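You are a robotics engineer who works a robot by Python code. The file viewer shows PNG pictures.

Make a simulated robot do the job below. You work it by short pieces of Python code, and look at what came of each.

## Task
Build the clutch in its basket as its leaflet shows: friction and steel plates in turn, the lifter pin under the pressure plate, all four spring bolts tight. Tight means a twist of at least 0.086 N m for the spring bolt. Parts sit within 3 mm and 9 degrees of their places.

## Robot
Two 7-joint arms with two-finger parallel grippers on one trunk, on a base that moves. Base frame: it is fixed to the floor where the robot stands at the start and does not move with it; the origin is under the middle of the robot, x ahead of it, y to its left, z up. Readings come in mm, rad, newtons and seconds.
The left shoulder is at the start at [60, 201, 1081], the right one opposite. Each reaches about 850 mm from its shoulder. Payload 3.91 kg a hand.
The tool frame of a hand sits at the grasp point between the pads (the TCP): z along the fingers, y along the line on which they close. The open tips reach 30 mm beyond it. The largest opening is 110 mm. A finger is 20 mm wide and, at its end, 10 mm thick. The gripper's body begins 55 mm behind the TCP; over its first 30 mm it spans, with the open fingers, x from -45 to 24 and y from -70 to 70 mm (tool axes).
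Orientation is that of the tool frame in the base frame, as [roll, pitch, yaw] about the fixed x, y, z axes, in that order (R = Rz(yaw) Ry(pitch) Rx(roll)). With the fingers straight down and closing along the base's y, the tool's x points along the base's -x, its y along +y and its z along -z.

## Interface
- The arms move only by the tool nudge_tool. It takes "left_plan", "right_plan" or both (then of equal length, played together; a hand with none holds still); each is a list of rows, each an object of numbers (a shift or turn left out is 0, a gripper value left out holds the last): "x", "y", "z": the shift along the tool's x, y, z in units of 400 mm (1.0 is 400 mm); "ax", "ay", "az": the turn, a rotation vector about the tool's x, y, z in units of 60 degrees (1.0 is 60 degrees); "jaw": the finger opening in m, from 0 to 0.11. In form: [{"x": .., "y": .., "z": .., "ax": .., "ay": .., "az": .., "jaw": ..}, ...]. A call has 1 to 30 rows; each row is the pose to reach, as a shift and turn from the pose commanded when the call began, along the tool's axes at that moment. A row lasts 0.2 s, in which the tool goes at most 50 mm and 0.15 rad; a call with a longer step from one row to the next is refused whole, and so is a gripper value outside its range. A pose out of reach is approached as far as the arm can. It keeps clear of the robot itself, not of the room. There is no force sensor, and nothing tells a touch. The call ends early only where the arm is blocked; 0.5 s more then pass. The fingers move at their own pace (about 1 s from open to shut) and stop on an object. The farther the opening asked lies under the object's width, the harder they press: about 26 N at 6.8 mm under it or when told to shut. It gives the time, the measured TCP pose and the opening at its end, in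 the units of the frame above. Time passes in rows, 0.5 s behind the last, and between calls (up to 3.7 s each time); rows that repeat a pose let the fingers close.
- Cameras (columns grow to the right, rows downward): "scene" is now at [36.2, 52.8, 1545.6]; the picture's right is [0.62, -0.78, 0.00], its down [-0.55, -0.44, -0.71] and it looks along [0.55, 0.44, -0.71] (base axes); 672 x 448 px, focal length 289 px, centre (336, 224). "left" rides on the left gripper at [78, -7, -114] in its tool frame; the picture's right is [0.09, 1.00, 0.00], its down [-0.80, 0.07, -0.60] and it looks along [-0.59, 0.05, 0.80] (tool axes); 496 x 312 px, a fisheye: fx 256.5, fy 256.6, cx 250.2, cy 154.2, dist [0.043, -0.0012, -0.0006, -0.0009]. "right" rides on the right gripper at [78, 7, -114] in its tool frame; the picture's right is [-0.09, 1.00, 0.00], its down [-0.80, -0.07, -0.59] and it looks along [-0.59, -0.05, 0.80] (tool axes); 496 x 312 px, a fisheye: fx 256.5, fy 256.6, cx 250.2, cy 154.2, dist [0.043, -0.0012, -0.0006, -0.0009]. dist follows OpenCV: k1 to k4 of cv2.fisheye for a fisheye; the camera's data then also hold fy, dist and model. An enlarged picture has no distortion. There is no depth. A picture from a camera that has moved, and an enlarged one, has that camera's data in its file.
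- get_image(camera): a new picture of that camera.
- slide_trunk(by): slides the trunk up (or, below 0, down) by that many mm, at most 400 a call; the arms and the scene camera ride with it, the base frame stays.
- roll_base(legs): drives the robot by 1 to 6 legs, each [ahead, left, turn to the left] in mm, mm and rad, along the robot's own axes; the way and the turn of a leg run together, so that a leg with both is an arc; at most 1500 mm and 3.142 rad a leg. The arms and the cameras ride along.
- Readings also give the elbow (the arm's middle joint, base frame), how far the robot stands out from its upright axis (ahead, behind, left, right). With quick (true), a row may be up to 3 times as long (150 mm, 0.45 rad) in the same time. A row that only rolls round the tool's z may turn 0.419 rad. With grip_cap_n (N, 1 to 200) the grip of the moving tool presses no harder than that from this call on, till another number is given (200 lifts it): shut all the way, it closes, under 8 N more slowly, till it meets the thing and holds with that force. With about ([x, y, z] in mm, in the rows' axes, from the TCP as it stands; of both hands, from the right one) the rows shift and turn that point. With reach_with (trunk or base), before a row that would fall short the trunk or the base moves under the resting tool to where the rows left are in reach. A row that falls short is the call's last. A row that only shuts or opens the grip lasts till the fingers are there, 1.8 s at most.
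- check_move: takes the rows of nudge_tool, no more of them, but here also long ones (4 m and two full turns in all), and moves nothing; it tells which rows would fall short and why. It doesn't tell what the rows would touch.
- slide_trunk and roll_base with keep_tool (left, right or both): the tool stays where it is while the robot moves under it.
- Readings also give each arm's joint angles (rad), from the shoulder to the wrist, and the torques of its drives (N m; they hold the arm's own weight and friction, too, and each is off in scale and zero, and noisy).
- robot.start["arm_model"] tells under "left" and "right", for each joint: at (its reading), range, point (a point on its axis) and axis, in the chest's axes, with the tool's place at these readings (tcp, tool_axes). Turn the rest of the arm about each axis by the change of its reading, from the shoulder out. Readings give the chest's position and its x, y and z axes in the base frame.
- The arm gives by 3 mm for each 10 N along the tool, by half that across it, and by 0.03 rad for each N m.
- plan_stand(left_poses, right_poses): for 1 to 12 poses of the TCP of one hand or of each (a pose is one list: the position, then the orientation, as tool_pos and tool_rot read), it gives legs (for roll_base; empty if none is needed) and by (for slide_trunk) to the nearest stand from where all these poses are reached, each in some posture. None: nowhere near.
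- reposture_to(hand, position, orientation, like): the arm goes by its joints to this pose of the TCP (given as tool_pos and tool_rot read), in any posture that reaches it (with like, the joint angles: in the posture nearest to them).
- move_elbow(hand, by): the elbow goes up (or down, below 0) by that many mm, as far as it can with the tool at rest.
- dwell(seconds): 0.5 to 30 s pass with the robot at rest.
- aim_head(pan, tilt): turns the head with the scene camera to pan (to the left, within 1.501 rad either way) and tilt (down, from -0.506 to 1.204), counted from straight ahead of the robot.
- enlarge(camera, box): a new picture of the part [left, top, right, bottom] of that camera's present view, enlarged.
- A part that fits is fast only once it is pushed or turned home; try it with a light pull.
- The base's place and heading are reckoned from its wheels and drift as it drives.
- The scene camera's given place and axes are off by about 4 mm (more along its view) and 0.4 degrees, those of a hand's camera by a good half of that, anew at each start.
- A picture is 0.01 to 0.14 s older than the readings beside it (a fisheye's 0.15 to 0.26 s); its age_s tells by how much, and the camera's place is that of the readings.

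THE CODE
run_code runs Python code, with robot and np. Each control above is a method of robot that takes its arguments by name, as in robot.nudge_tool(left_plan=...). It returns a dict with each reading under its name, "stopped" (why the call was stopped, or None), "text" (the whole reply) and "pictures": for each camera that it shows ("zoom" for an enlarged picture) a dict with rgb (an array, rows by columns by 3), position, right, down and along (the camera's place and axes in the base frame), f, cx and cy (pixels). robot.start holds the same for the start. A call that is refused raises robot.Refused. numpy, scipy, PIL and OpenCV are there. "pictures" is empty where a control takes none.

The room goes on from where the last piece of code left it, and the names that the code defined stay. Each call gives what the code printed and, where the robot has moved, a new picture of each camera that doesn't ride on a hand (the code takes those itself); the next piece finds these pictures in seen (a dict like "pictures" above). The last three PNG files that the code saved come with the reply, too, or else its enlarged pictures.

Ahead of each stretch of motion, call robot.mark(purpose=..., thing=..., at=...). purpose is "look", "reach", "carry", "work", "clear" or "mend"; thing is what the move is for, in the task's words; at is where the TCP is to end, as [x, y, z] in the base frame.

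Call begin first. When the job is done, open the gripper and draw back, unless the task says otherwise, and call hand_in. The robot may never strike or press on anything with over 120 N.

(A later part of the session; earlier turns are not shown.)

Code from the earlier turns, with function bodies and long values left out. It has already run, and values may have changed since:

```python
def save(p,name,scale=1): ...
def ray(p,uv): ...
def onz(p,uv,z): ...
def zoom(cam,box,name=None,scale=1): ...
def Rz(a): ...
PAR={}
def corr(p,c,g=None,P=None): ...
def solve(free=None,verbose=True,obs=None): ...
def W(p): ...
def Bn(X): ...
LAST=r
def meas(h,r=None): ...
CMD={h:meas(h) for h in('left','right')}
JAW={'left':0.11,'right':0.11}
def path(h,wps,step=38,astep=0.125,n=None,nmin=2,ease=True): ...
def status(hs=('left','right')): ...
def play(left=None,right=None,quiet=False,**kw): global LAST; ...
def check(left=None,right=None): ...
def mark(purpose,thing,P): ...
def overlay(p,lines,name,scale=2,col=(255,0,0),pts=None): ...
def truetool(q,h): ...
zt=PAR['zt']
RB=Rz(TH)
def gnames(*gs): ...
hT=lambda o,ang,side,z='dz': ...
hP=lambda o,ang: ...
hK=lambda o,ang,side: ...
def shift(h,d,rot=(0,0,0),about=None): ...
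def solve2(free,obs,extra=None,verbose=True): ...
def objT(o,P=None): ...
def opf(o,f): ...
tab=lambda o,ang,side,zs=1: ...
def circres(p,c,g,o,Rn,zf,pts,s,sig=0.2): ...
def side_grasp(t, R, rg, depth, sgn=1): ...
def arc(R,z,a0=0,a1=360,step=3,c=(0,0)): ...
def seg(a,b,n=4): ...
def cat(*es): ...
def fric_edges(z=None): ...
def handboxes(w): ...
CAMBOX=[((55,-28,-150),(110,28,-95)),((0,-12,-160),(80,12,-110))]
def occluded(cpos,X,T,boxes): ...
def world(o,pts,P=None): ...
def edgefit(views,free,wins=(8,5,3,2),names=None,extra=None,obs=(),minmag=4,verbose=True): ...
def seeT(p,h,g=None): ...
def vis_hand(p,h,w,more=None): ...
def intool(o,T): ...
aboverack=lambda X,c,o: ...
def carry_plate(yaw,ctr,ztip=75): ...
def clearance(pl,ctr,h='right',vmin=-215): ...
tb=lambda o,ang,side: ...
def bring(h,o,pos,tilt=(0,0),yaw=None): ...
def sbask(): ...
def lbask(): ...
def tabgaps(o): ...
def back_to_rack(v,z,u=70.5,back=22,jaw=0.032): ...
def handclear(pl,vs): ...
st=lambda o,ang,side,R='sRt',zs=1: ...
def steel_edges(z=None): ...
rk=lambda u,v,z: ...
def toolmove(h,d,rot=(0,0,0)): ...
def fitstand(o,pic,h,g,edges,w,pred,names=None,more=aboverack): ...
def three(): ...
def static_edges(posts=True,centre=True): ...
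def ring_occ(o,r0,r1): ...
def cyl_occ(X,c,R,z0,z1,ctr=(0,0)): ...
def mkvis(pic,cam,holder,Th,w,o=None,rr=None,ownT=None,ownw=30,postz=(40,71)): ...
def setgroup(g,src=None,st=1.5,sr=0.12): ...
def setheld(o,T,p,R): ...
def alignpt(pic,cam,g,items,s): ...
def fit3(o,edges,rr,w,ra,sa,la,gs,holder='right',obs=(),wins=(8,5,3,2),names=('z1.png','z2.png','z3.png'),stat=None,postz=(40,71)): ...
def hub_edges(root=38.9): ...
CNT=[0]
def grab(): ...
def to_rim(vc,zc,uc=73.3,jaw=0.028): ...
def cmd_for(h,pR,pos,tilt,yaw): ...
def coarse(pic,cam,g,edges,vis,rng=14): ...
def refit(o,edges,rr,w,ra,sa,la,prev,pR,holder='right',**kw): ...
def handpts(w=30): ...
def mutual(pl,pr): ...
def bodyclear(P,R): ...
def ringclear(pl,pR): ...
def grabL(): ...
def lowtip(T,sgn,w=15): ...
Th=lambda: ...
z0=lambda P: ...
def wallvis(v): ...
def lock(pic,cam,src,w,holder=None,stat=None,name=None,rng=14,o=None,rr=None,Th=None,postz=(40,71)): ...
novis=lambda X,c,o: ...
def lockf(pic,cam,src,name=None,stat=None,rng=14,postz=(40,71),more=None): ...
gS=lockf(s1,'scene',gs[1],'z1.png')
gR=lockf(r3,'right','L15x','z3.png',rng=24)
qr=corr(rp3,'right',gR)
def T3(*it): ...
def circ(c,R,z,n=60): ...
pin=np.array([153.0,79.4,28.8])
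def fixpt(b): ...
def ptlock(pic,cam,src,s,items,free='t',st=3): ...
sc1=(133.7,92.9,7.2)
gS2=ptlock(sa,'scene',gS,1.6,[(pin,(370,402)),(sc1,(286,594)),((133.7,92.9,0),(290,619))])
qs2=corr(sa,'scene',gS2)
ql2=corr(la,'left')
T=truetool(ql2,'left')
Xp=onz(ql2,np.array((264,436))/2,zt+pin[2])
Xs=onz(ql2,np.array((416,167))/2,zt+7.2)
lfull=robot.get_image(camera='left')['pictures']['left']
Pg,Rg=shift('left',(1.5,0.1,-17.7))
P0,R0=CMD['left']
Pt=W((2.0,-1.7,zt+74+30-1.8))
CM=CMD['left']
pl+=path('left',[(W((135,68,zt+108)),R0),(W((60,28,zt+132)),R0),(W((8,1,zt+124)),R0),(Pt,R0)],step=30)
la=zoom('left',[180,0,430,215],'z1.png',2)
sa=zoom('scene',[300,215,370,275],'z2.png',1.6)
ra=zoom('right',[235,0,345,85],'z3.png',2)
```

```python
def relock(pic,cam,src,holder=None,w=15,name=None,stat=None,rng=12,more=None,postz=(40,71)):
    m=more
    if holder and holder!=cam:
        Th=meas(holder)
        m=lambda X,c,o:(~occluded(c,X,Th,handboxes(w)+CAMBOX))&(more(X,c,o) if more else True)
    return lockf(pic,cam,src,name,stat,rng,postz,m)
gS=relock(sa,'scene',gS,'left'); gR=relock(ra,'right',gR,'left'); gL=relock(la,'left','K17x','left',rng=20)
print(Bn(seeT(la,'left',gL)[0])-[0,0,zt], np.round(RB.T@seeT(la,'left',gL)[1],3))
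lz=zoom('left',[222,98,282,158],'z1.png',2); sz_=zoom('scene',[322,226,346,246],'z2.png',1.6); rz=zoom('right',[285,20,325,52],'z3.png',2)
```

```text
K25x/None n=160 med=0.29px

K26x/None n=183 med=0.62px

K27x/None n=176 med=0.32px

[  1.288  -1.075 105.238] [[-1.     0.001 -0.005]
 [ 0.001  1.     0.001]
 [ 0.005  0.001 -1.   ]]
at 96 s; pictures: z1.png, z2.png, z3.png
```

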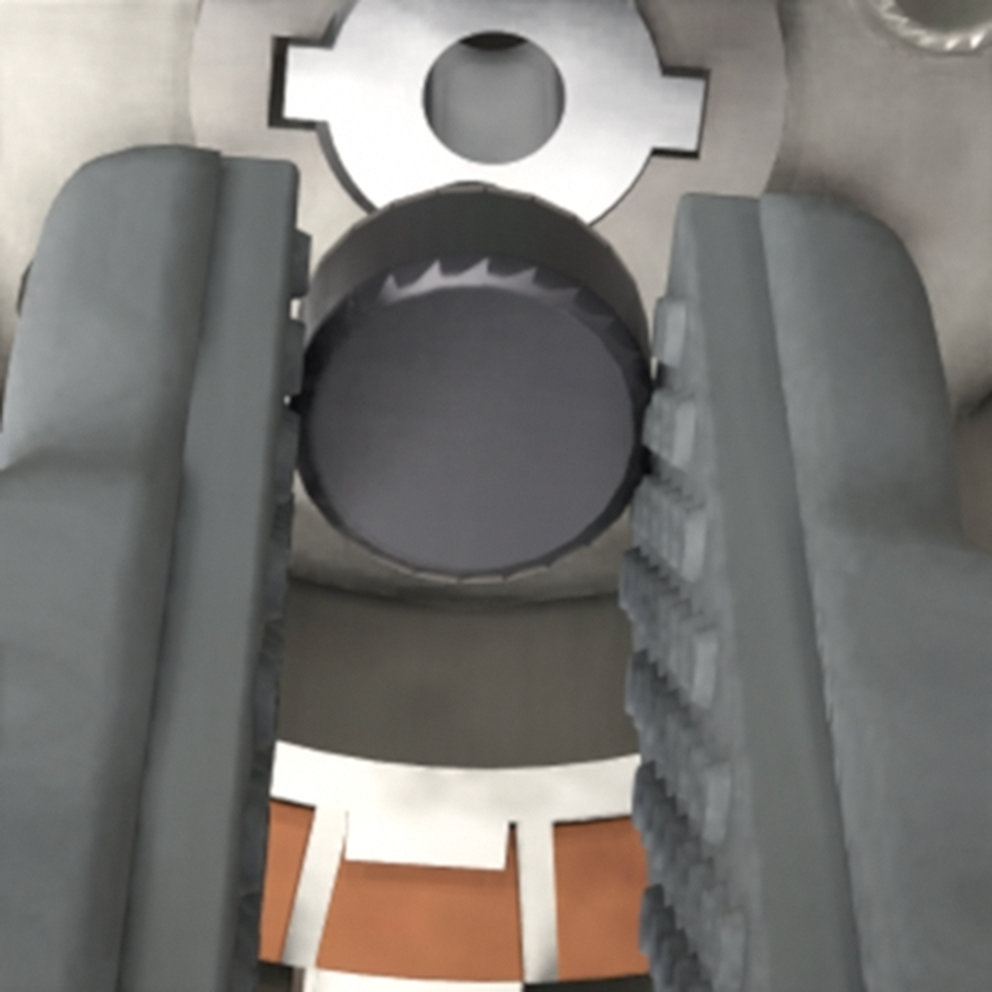

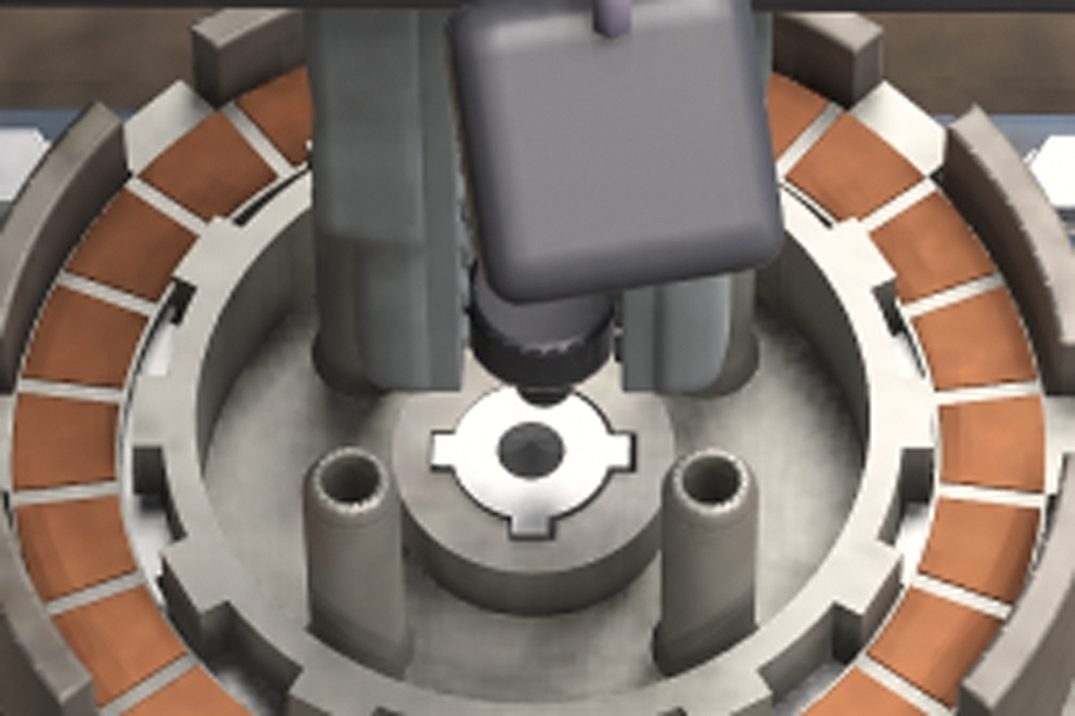

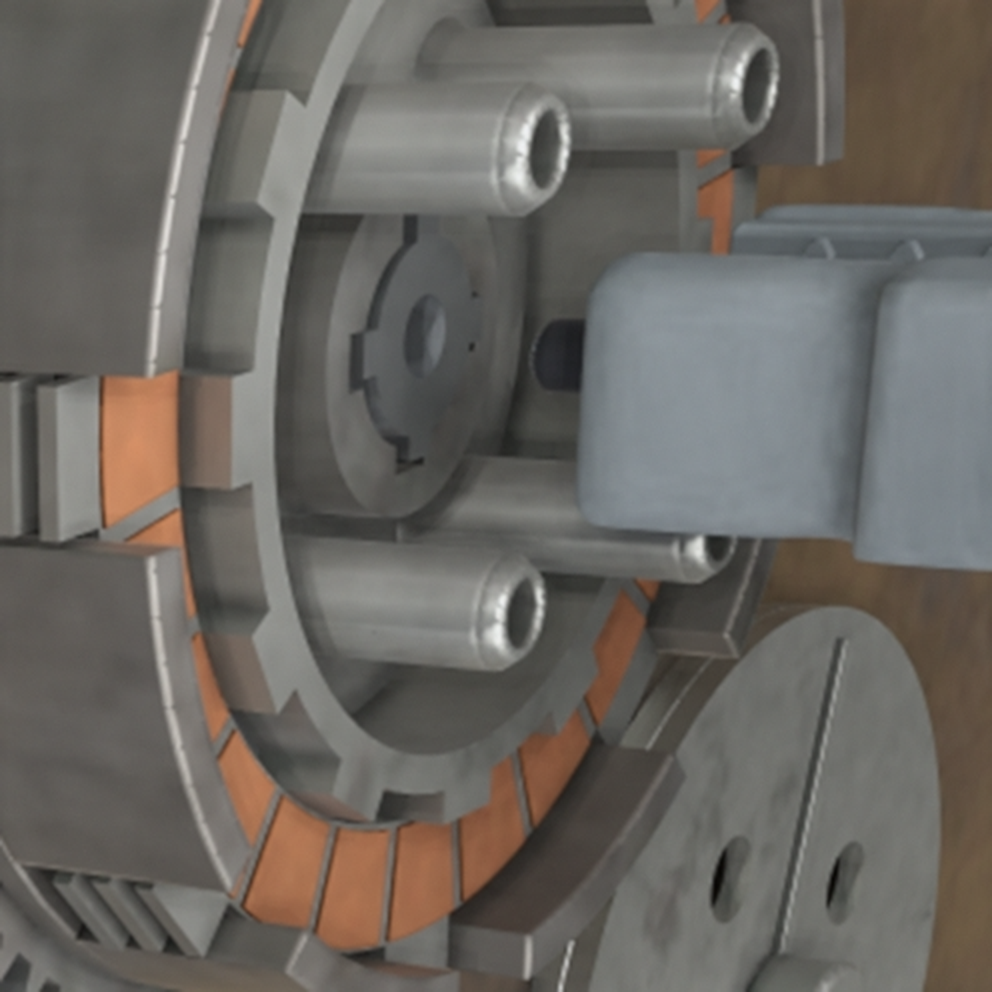

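```python
def snap(q,X,uv):
    """shift the camera sideways so that X falls on uv"""
    q=dict(q); o,d=ray(q,uv); X=np.array(X); e=(X-o)-d*((X-o)@d); q['position']=np.array(q['position'])+e; return q
H0=W((0,0,zt+PAR['sz']))
qs=snap(corr(sz_,'scene',gS),H0,np.array((532,450))/1.6); qr=snap(corr(rz,'right',gR),H0,np.array((425,336))/2); ql=snap(corr(lz,'left',gL),H0,np.array((494,97))/2)
for q,q0 in((qs,corr(sz_,'scene',gS)),(qr,corr(rz,'right',gR)),(ql,corr(lz,'left',gL))): print(np.round(q['position']-q0['position'],2))
tip,r=T3((qs,(545,385),1.6),(qr,(547,355),2)); print('tip',tip,r)
T=truetool(ql,'left'); print('tool',Bn(T[0])-[0,0,zt])
ztop=T[0][2]-30+4.7
print('head top centre',Bn(onz(ql,np.array((474,430))/2,ztop))-[0,0,zt])
c=(tip[0],tip[1]); Ls=[circ(c,2.8,tip[2]),circ(c,7.5,ztop-zt-0.7),circ(c,7.5,ztop-zt-7),circ((0,0),3.45,PAR['sz'])]
overlay(ql,Ls,'z1.png',2); overlay(qs,Ls,'z2.png',1.6); overlay(qr,Ls,'z3.png',2)
```

```text
[ 0.04 -0.07  0.01]
[ 0.21 -0.07 -0.15]
[0.23 0.02 0.1 ]
tip [ 0.41 -1.34 62.21] [0.73, 0.73]
tool [  1.517  -1.122 105.339]
head top centre [ 1.369 -0.874 80.039]
at 96 s; pictures: z1.png, z2.png, z3.png
```

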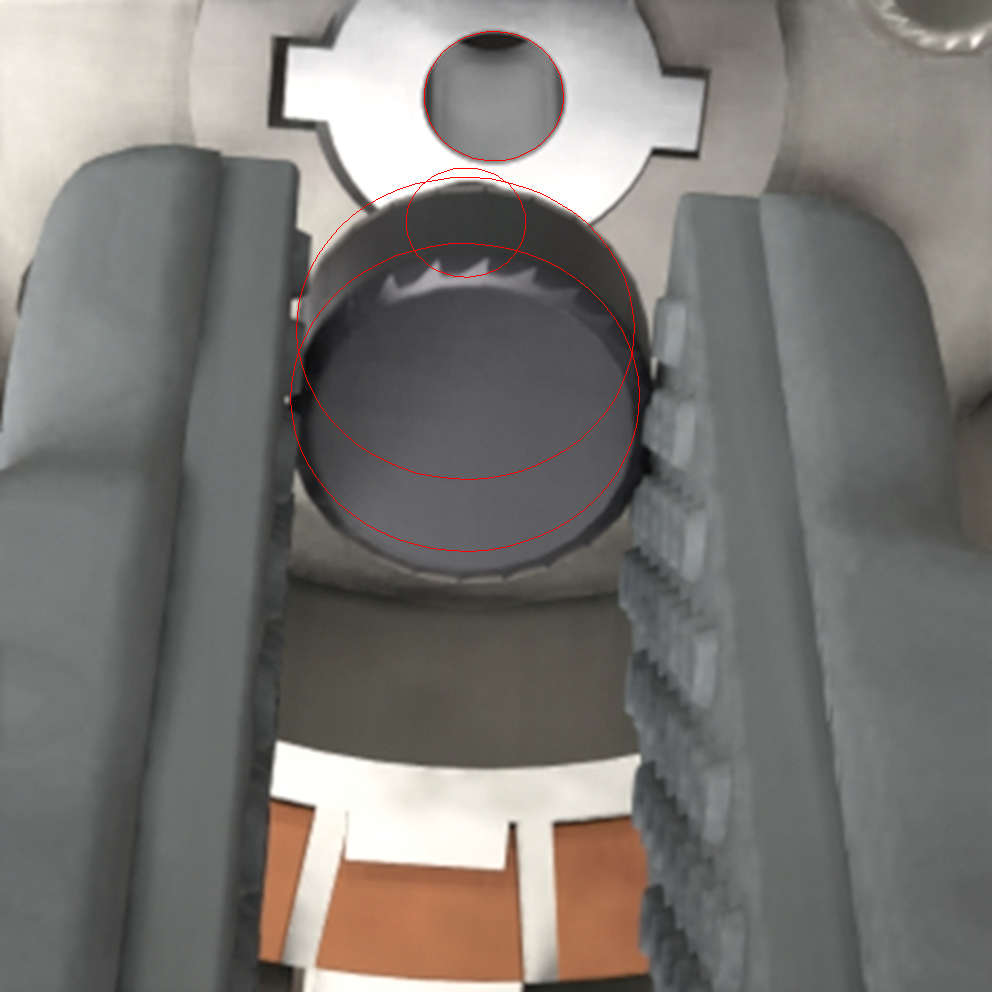

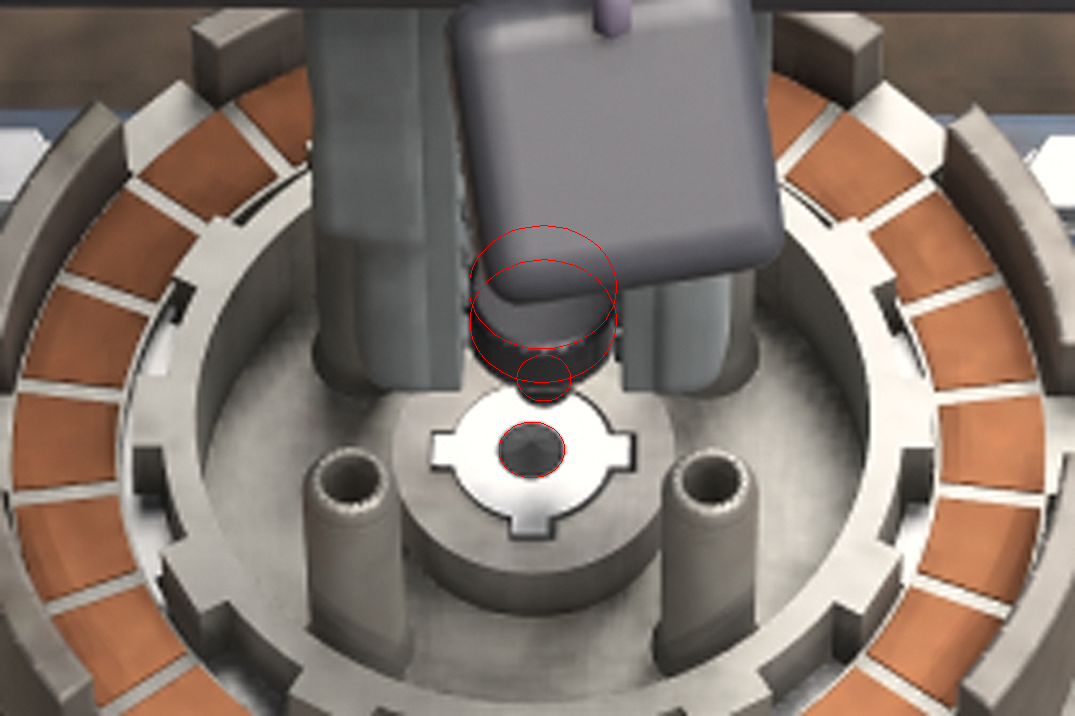

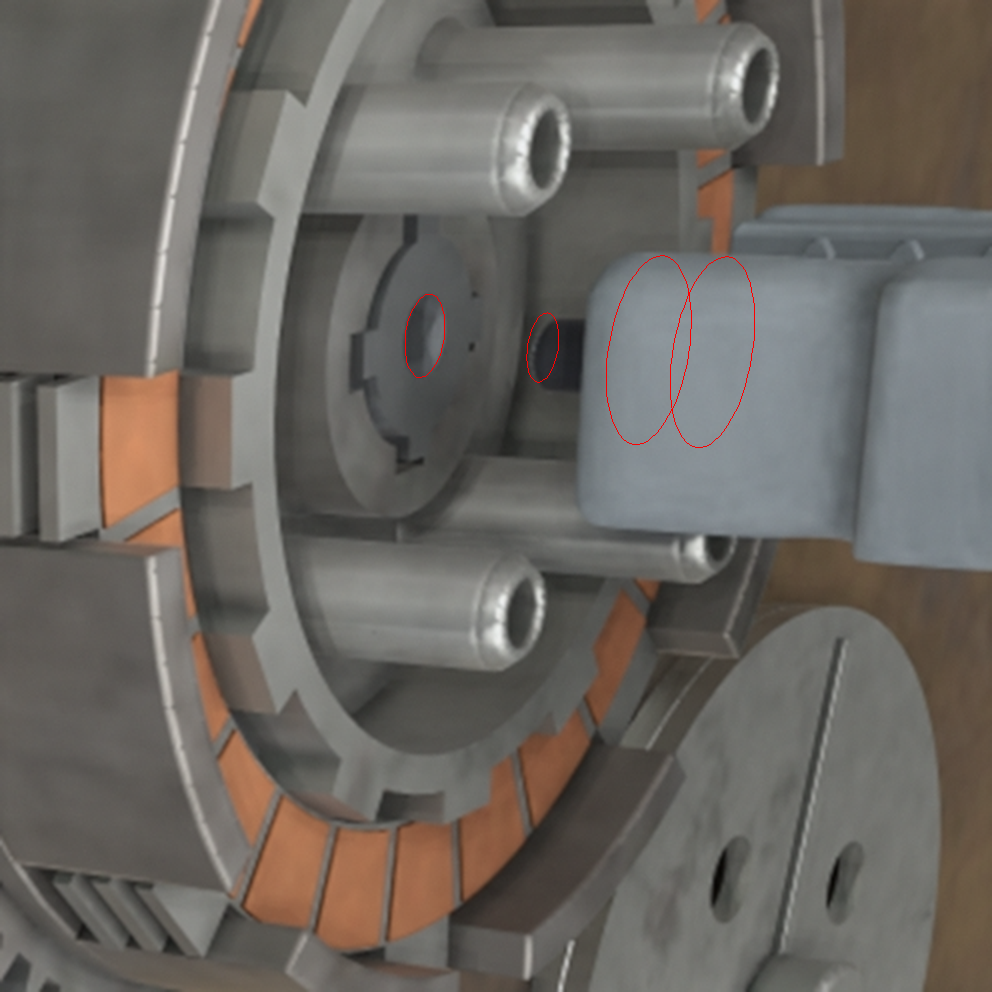

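```python
print('far finger corner',T3((qs,(459,390),1.6),(qr,(736,226),2)), T3((ql,(684,194),2),(qr,(736,226),2)), T3((ql,(684,194),2),(qs,(459,390),1.6)))
for q in (qs,qr,ql): print(Bn(q['position'])-[0,0,zt])
for nm,q,s,uvs in(('s',qs,1.6,[(351,478),(712,479)]),('r',qr,2,[(547,150),(760,85),(523,608)])):
    for uv in uvs: print(nm,Bn(onz(q,np.array(uv)/s,zt+PAR['HB_z']+PAR['pz']))-[0,0,zt])
sz2=zoom('scene',[330,232,340,242],'z1.png',2)
im=sz2['rgb'].astype(float).mean(2); print(im.shape)
```

```text
far finger corner (array([-8.9 ,  7.18, 75.7 ]), [0.73, 0.73]) (array([-8.41,  7.24, 76.06]), [0.12, 0.12]) (array([-5.7 ,  7.55, 69.69]), [0.37, 0.37])
[-414.078  -10.608  707.594]
[ -59.19  -340.502  258.056]
[-77.051  -7.626 219.949]
s [-17.646  17.911  71.398]
s [-17.492 -18.62   71.398]
r [-17.528 -18.307  71.398]
r [-17.83   18.704  71.398]
r [ 18.486 -18.354  71.398]
(448, 672)
at 96 s; pictures: z1.png
```

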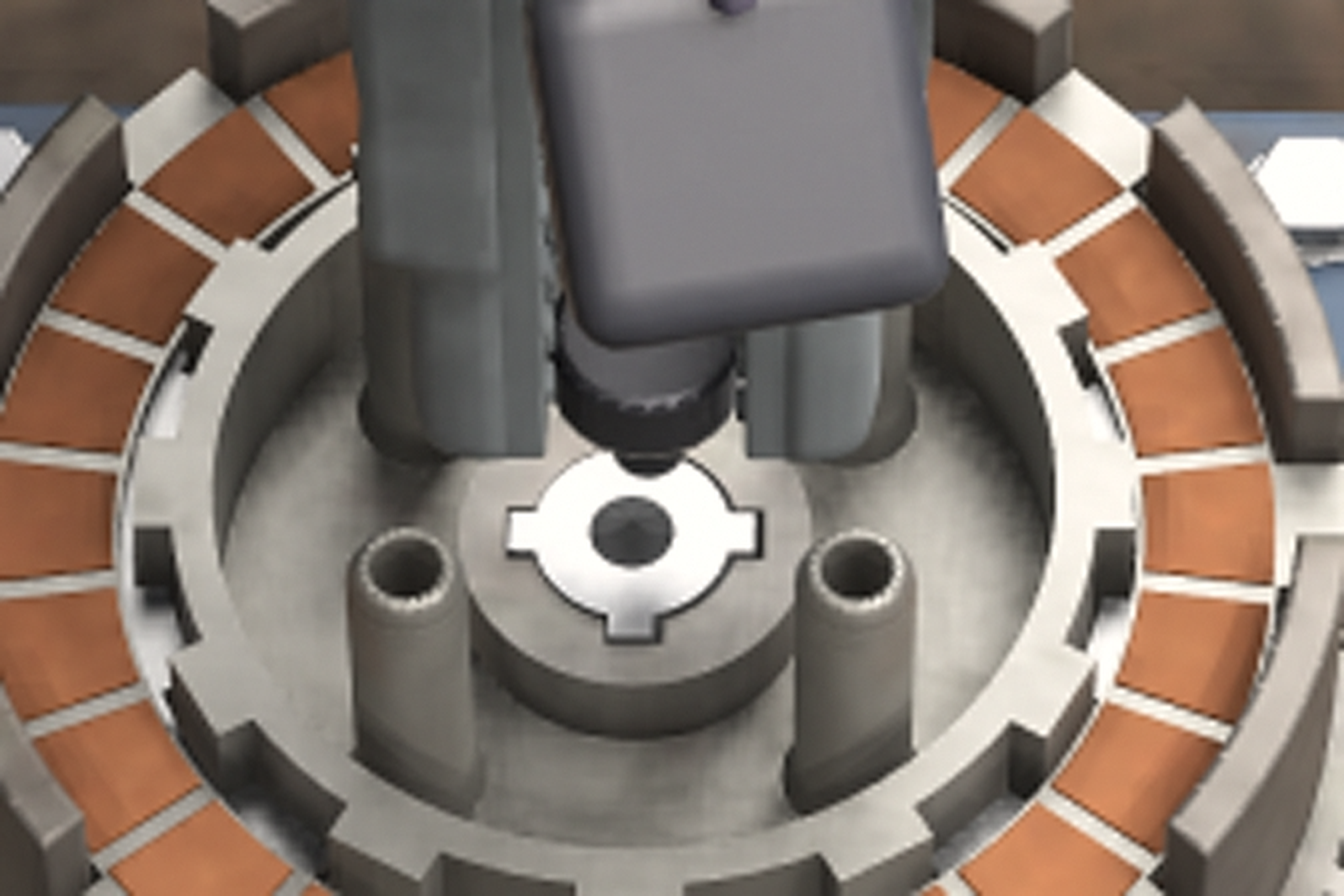

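```python
Pt,Rt=shift('left',(-1.0,1.1,-11.8))
P0=CMD['left'][0]
pl=[(np.r_[Pt[:2],P0[2]-5],Rt,JAW['left']),(Pt+[0,0,2],Rt,JAW['left']),(Pt,Rt,JAW['left'])]
play(left=pl)
lz=zoom('left',[222,98,282,158],'z1.png',2); sz_=zoom('scene',[322,226,346,246],'z2.png',1.6); rz=zoom('right',[285,20,325,52],'z3.png',2)
```

```text
t 96.4 rows 3 chest [70.1, 413.8, 1080.3]
left B [ -0.   -2.8 913.3] meas-cmd [-1.  -2.2  0.5] [ 0.03  0.11 -0.  ] w 14.8 q [-0.51  0.88 -0.05  1.62 -0.36  0.84  0.73] tq [-5.89, -12.11, 2.04, -4.26, -0.08, -0.03, -0.05]
at 96 s; pictures: scene, z1.png, z2.png, z3.png
```

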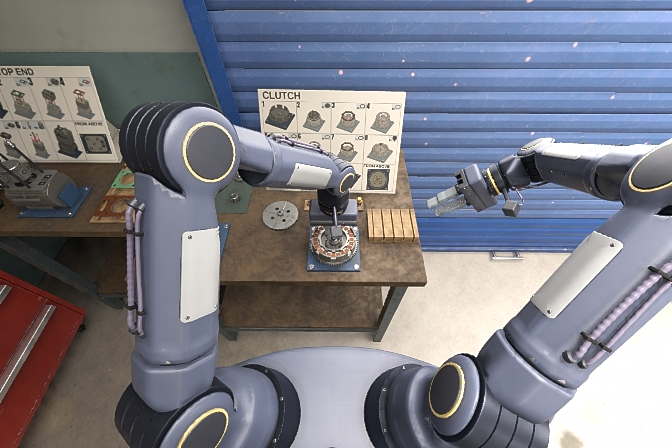

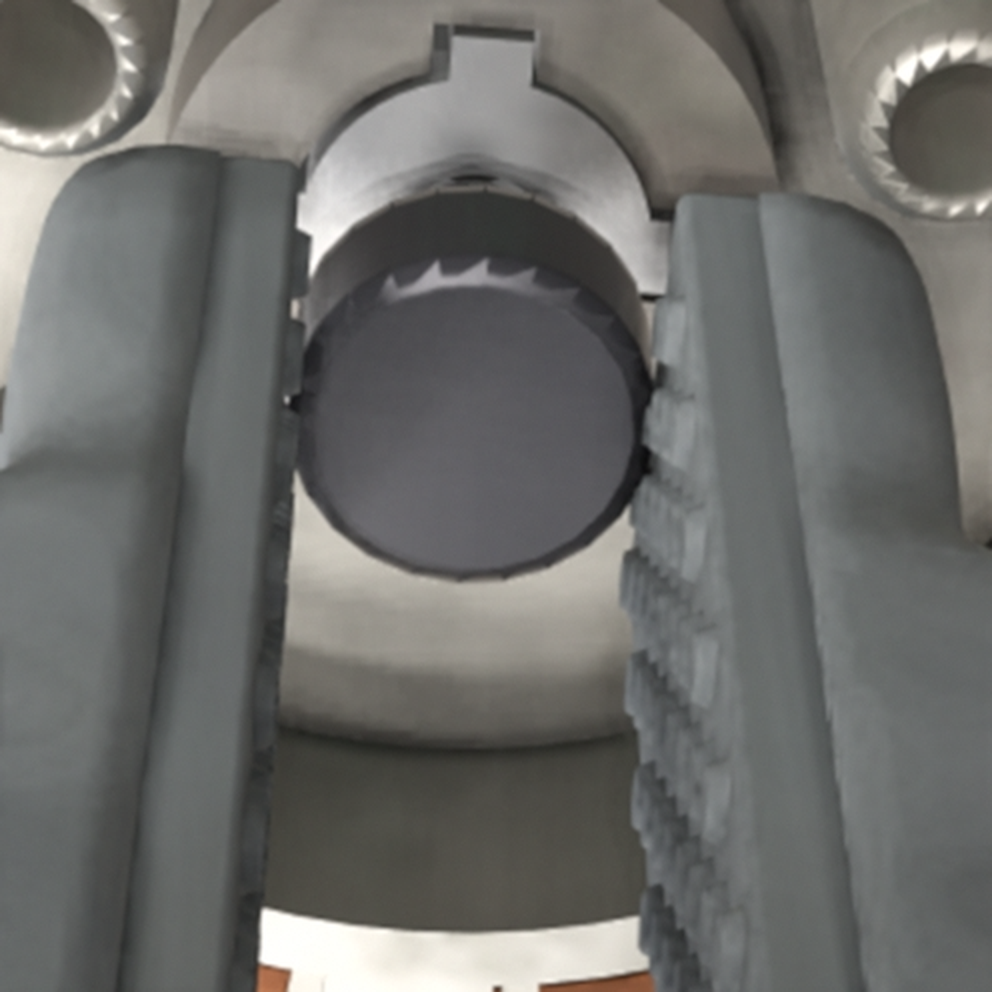

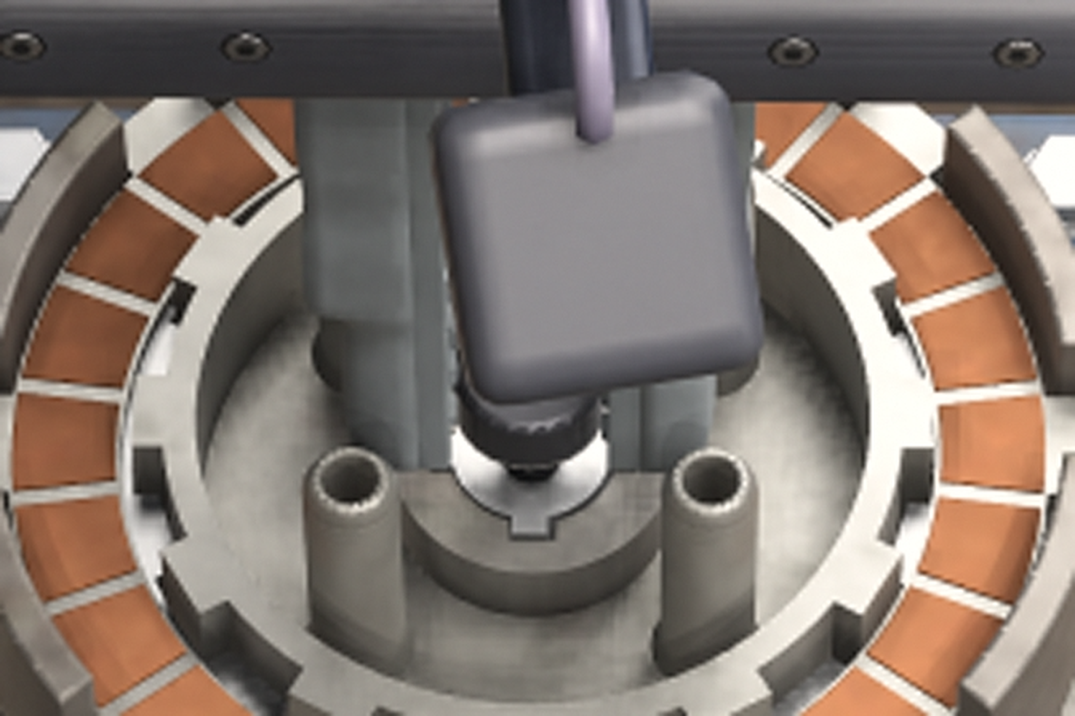

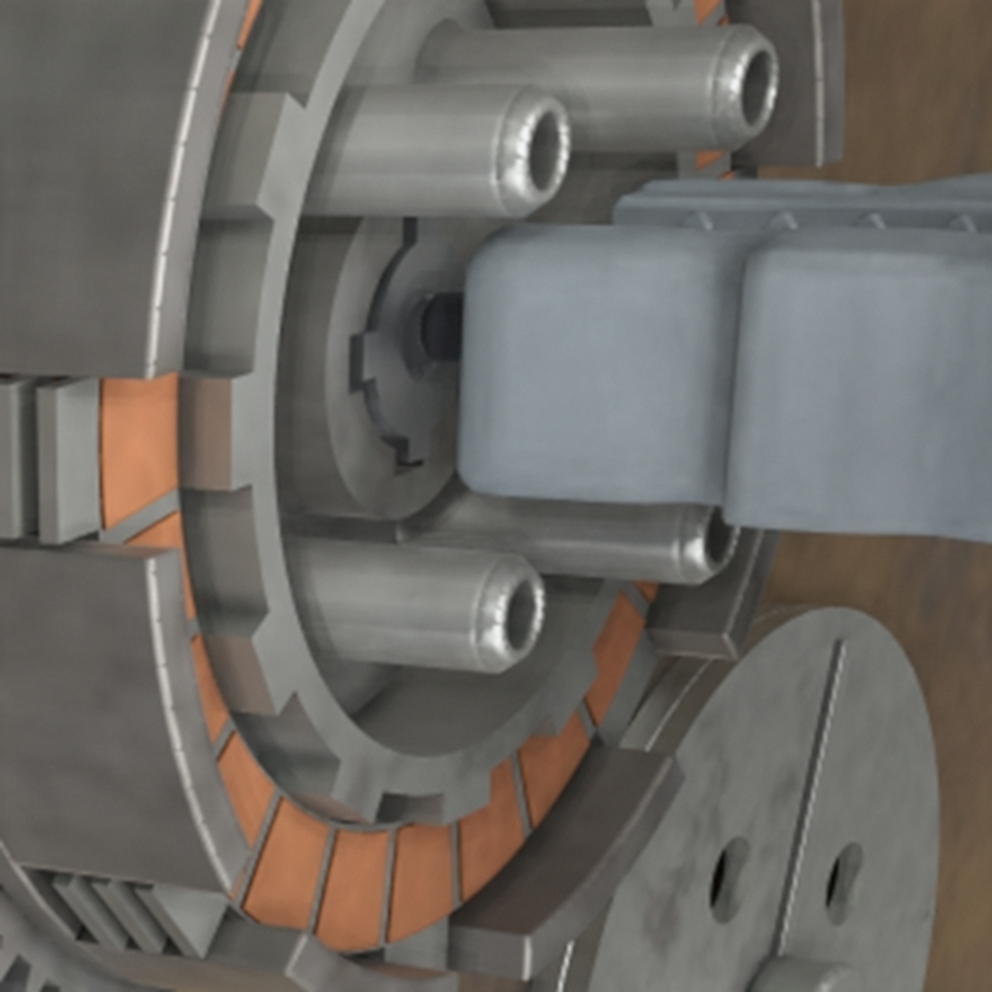

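```python
Pt,Rt=shift('left',(0.9,0.0,0.0))
play(left=[(Pt,Rt,JAW['left'])])
lz=zoom('left',[222,98,282,158],'z1.png',2); sz_=zoom('scene',[322,226,346,246],'z2.png',1.6); rz=zoom('right',[285,20,325,52],'z3.png',2)
```

```text
t 96.9 rows 1 chest [70.1, 413.8, 1080.3]
left B [  1.   -2.6 913.9] meas-cmd [-0.9 -2.   1.1] [ 0.03  0.11 -0.  ] w 14.8 q [-0.51  0.88 -0.05  1.62 -0.36  0.84  0.73] tq [-5.98, -11.67, 2.42, -4.8, 0.02, 0.17, -0.1]
at 97 s; pictures: scene, z1.png, z2.png, z3.png
```

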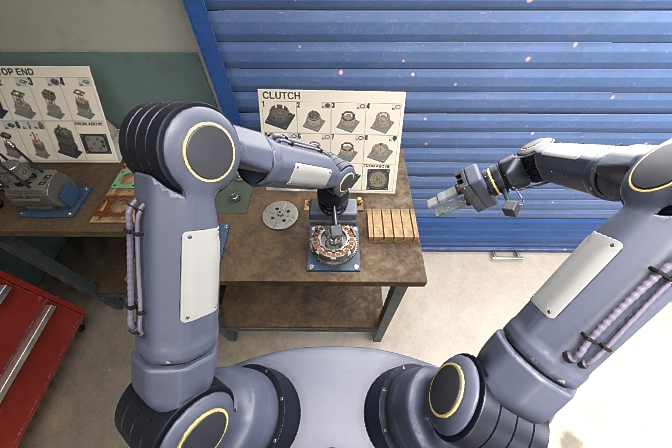

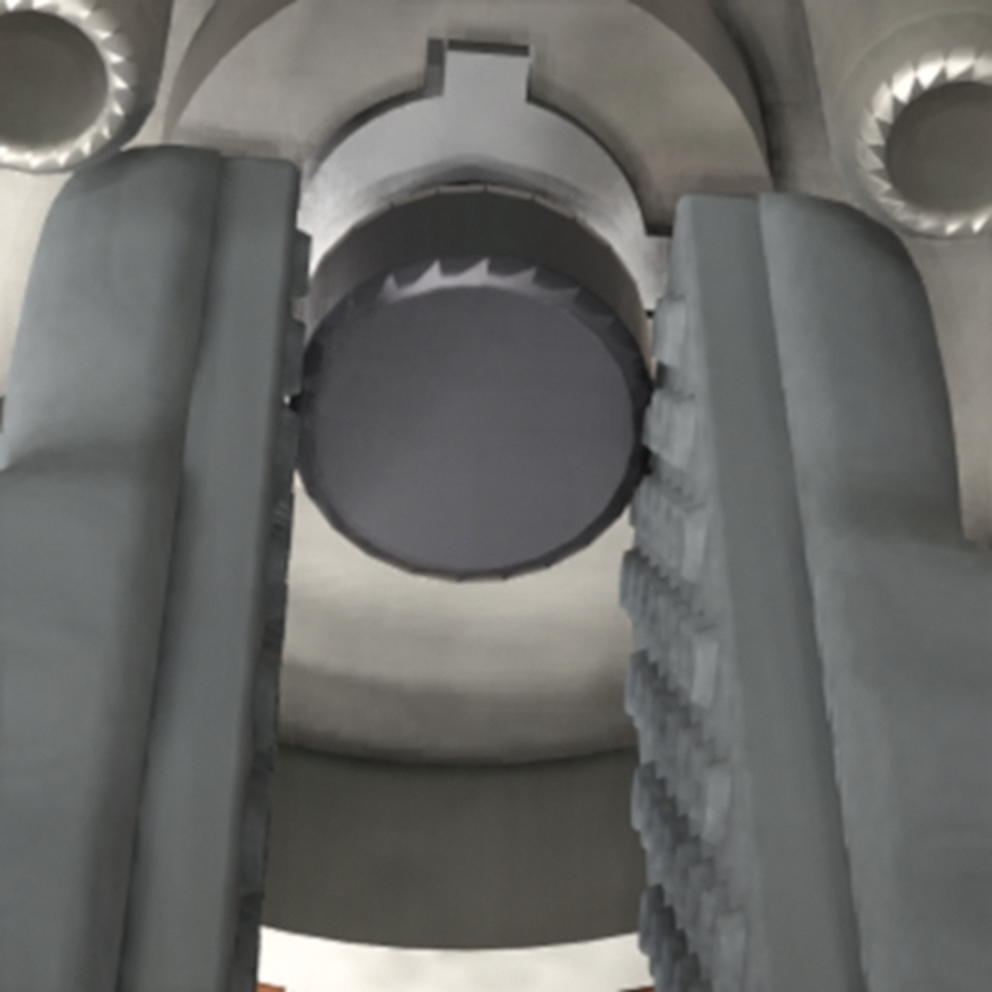

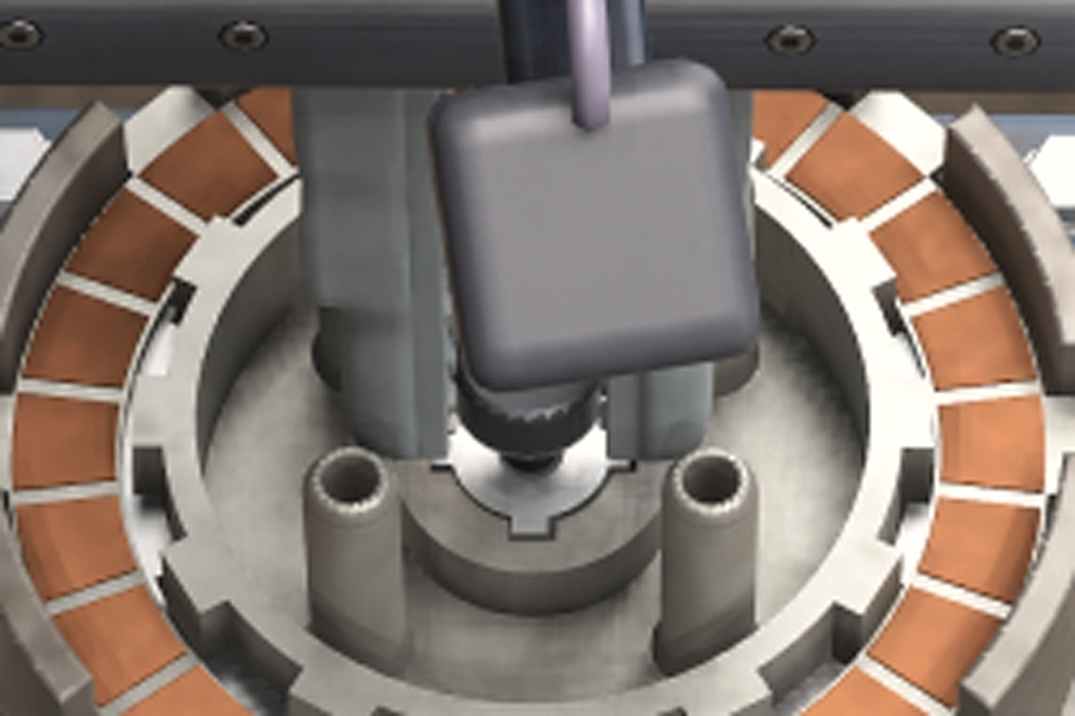

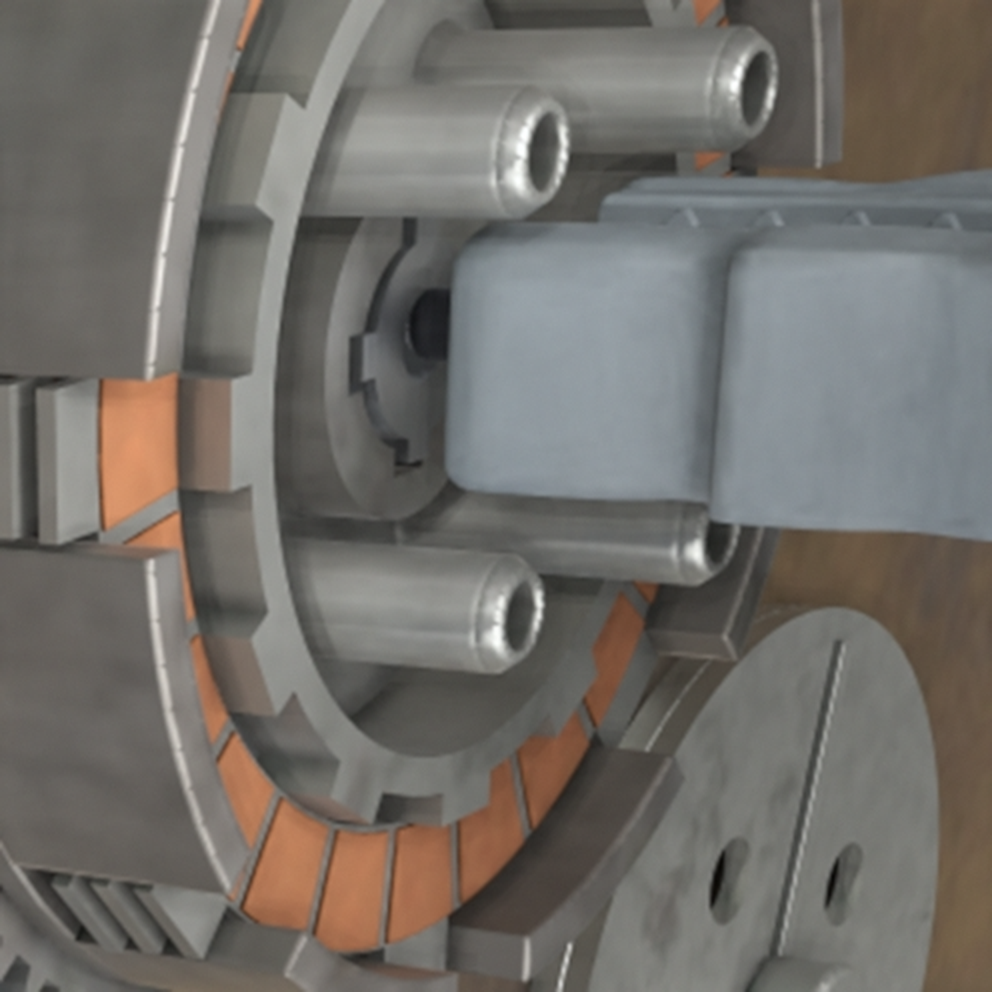

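```python
print({k:v for k,v in lz.items() if k!='rgb'})
r_=robot.enlarge(camera='right',box=[285,20,325,52]); print(r_['text']); rz2=r_['pictures']['zoom']
print(np.abs(rz2['rgb'].astype(float)-rz['rgb']).mean())
save(rz2,'z3.png',2); lz2=zoom('left',[222,98,282,158],'z1.png',2)
print(LAST['text'][:200])
```

```text
{'position': array([ 436.5,  514.5, 1026.9]), 'right': array([-0.356,  0.934,  0.001]), 'down': array([0.753, 0.287, 0.592]), 'along': array([ 0.553,  0.212, -0.806]), 'f': 1850.3, 'cx': 234.7, 'cy': 440.3, 'age_s': 0.176}
7.21 times; it has an f, cx and cy of its own
2.447598259191814
time_s: 96.9
left_tool_pos: [510.0, 542.5, 913.9]
left_tool_rot: [3.141, -0.002, -2.865]
left_grip_width: 14.8
left_joint angles: [-0.51, 0.878, -0.054, 1.618, -0.365, 0.843, 0.731]
left_joint torques
at 97 s; pictures: z3.png, z1.png
```

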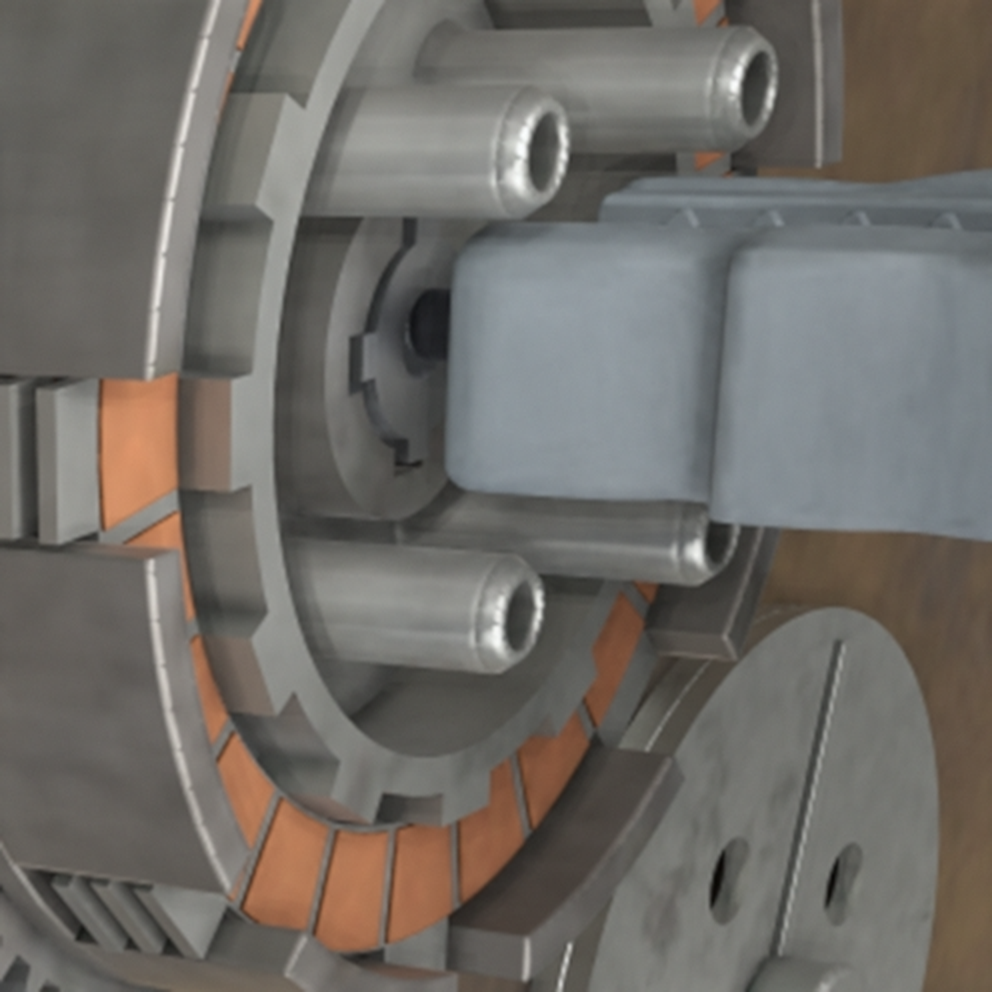

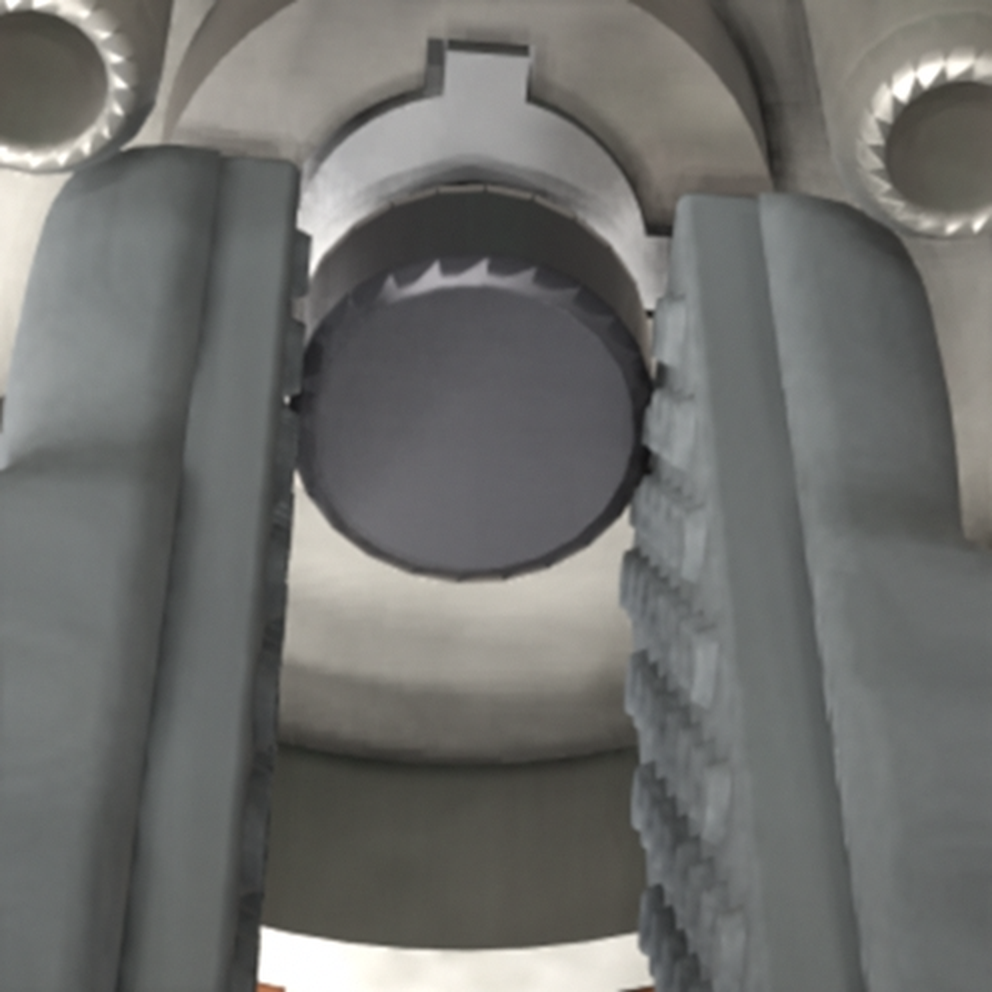

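```python
def settle():
    global LAST
    LAST=robot.dwell(seconds=0.5); return LAST
settle(); status(['left']); print(LAST['time_s'])
lz=zoom('left',[222,98,282,158],'z1.png',2); sz_=zoom('scene',[322,226,346,246],'z2.png',1.6); rz=zoom('right',[285,20,325,52],'z3.png',2)
```

```text
left B [  0.8  -2.6 913.7] meas-cmd [-1.1 -2.   0.9] [ 0.03  0.11 -0.  ] w 14.8 q [-0.51  0.88 -0.05  1.62 -0.36  0.84  0.73] tq [-6.27, -12.12, 2.26, -4.75, -0.02, 0.1, -0.08]
97.4
at 97 s; pictures: scene, z1.png, z2.png, z3.png
```

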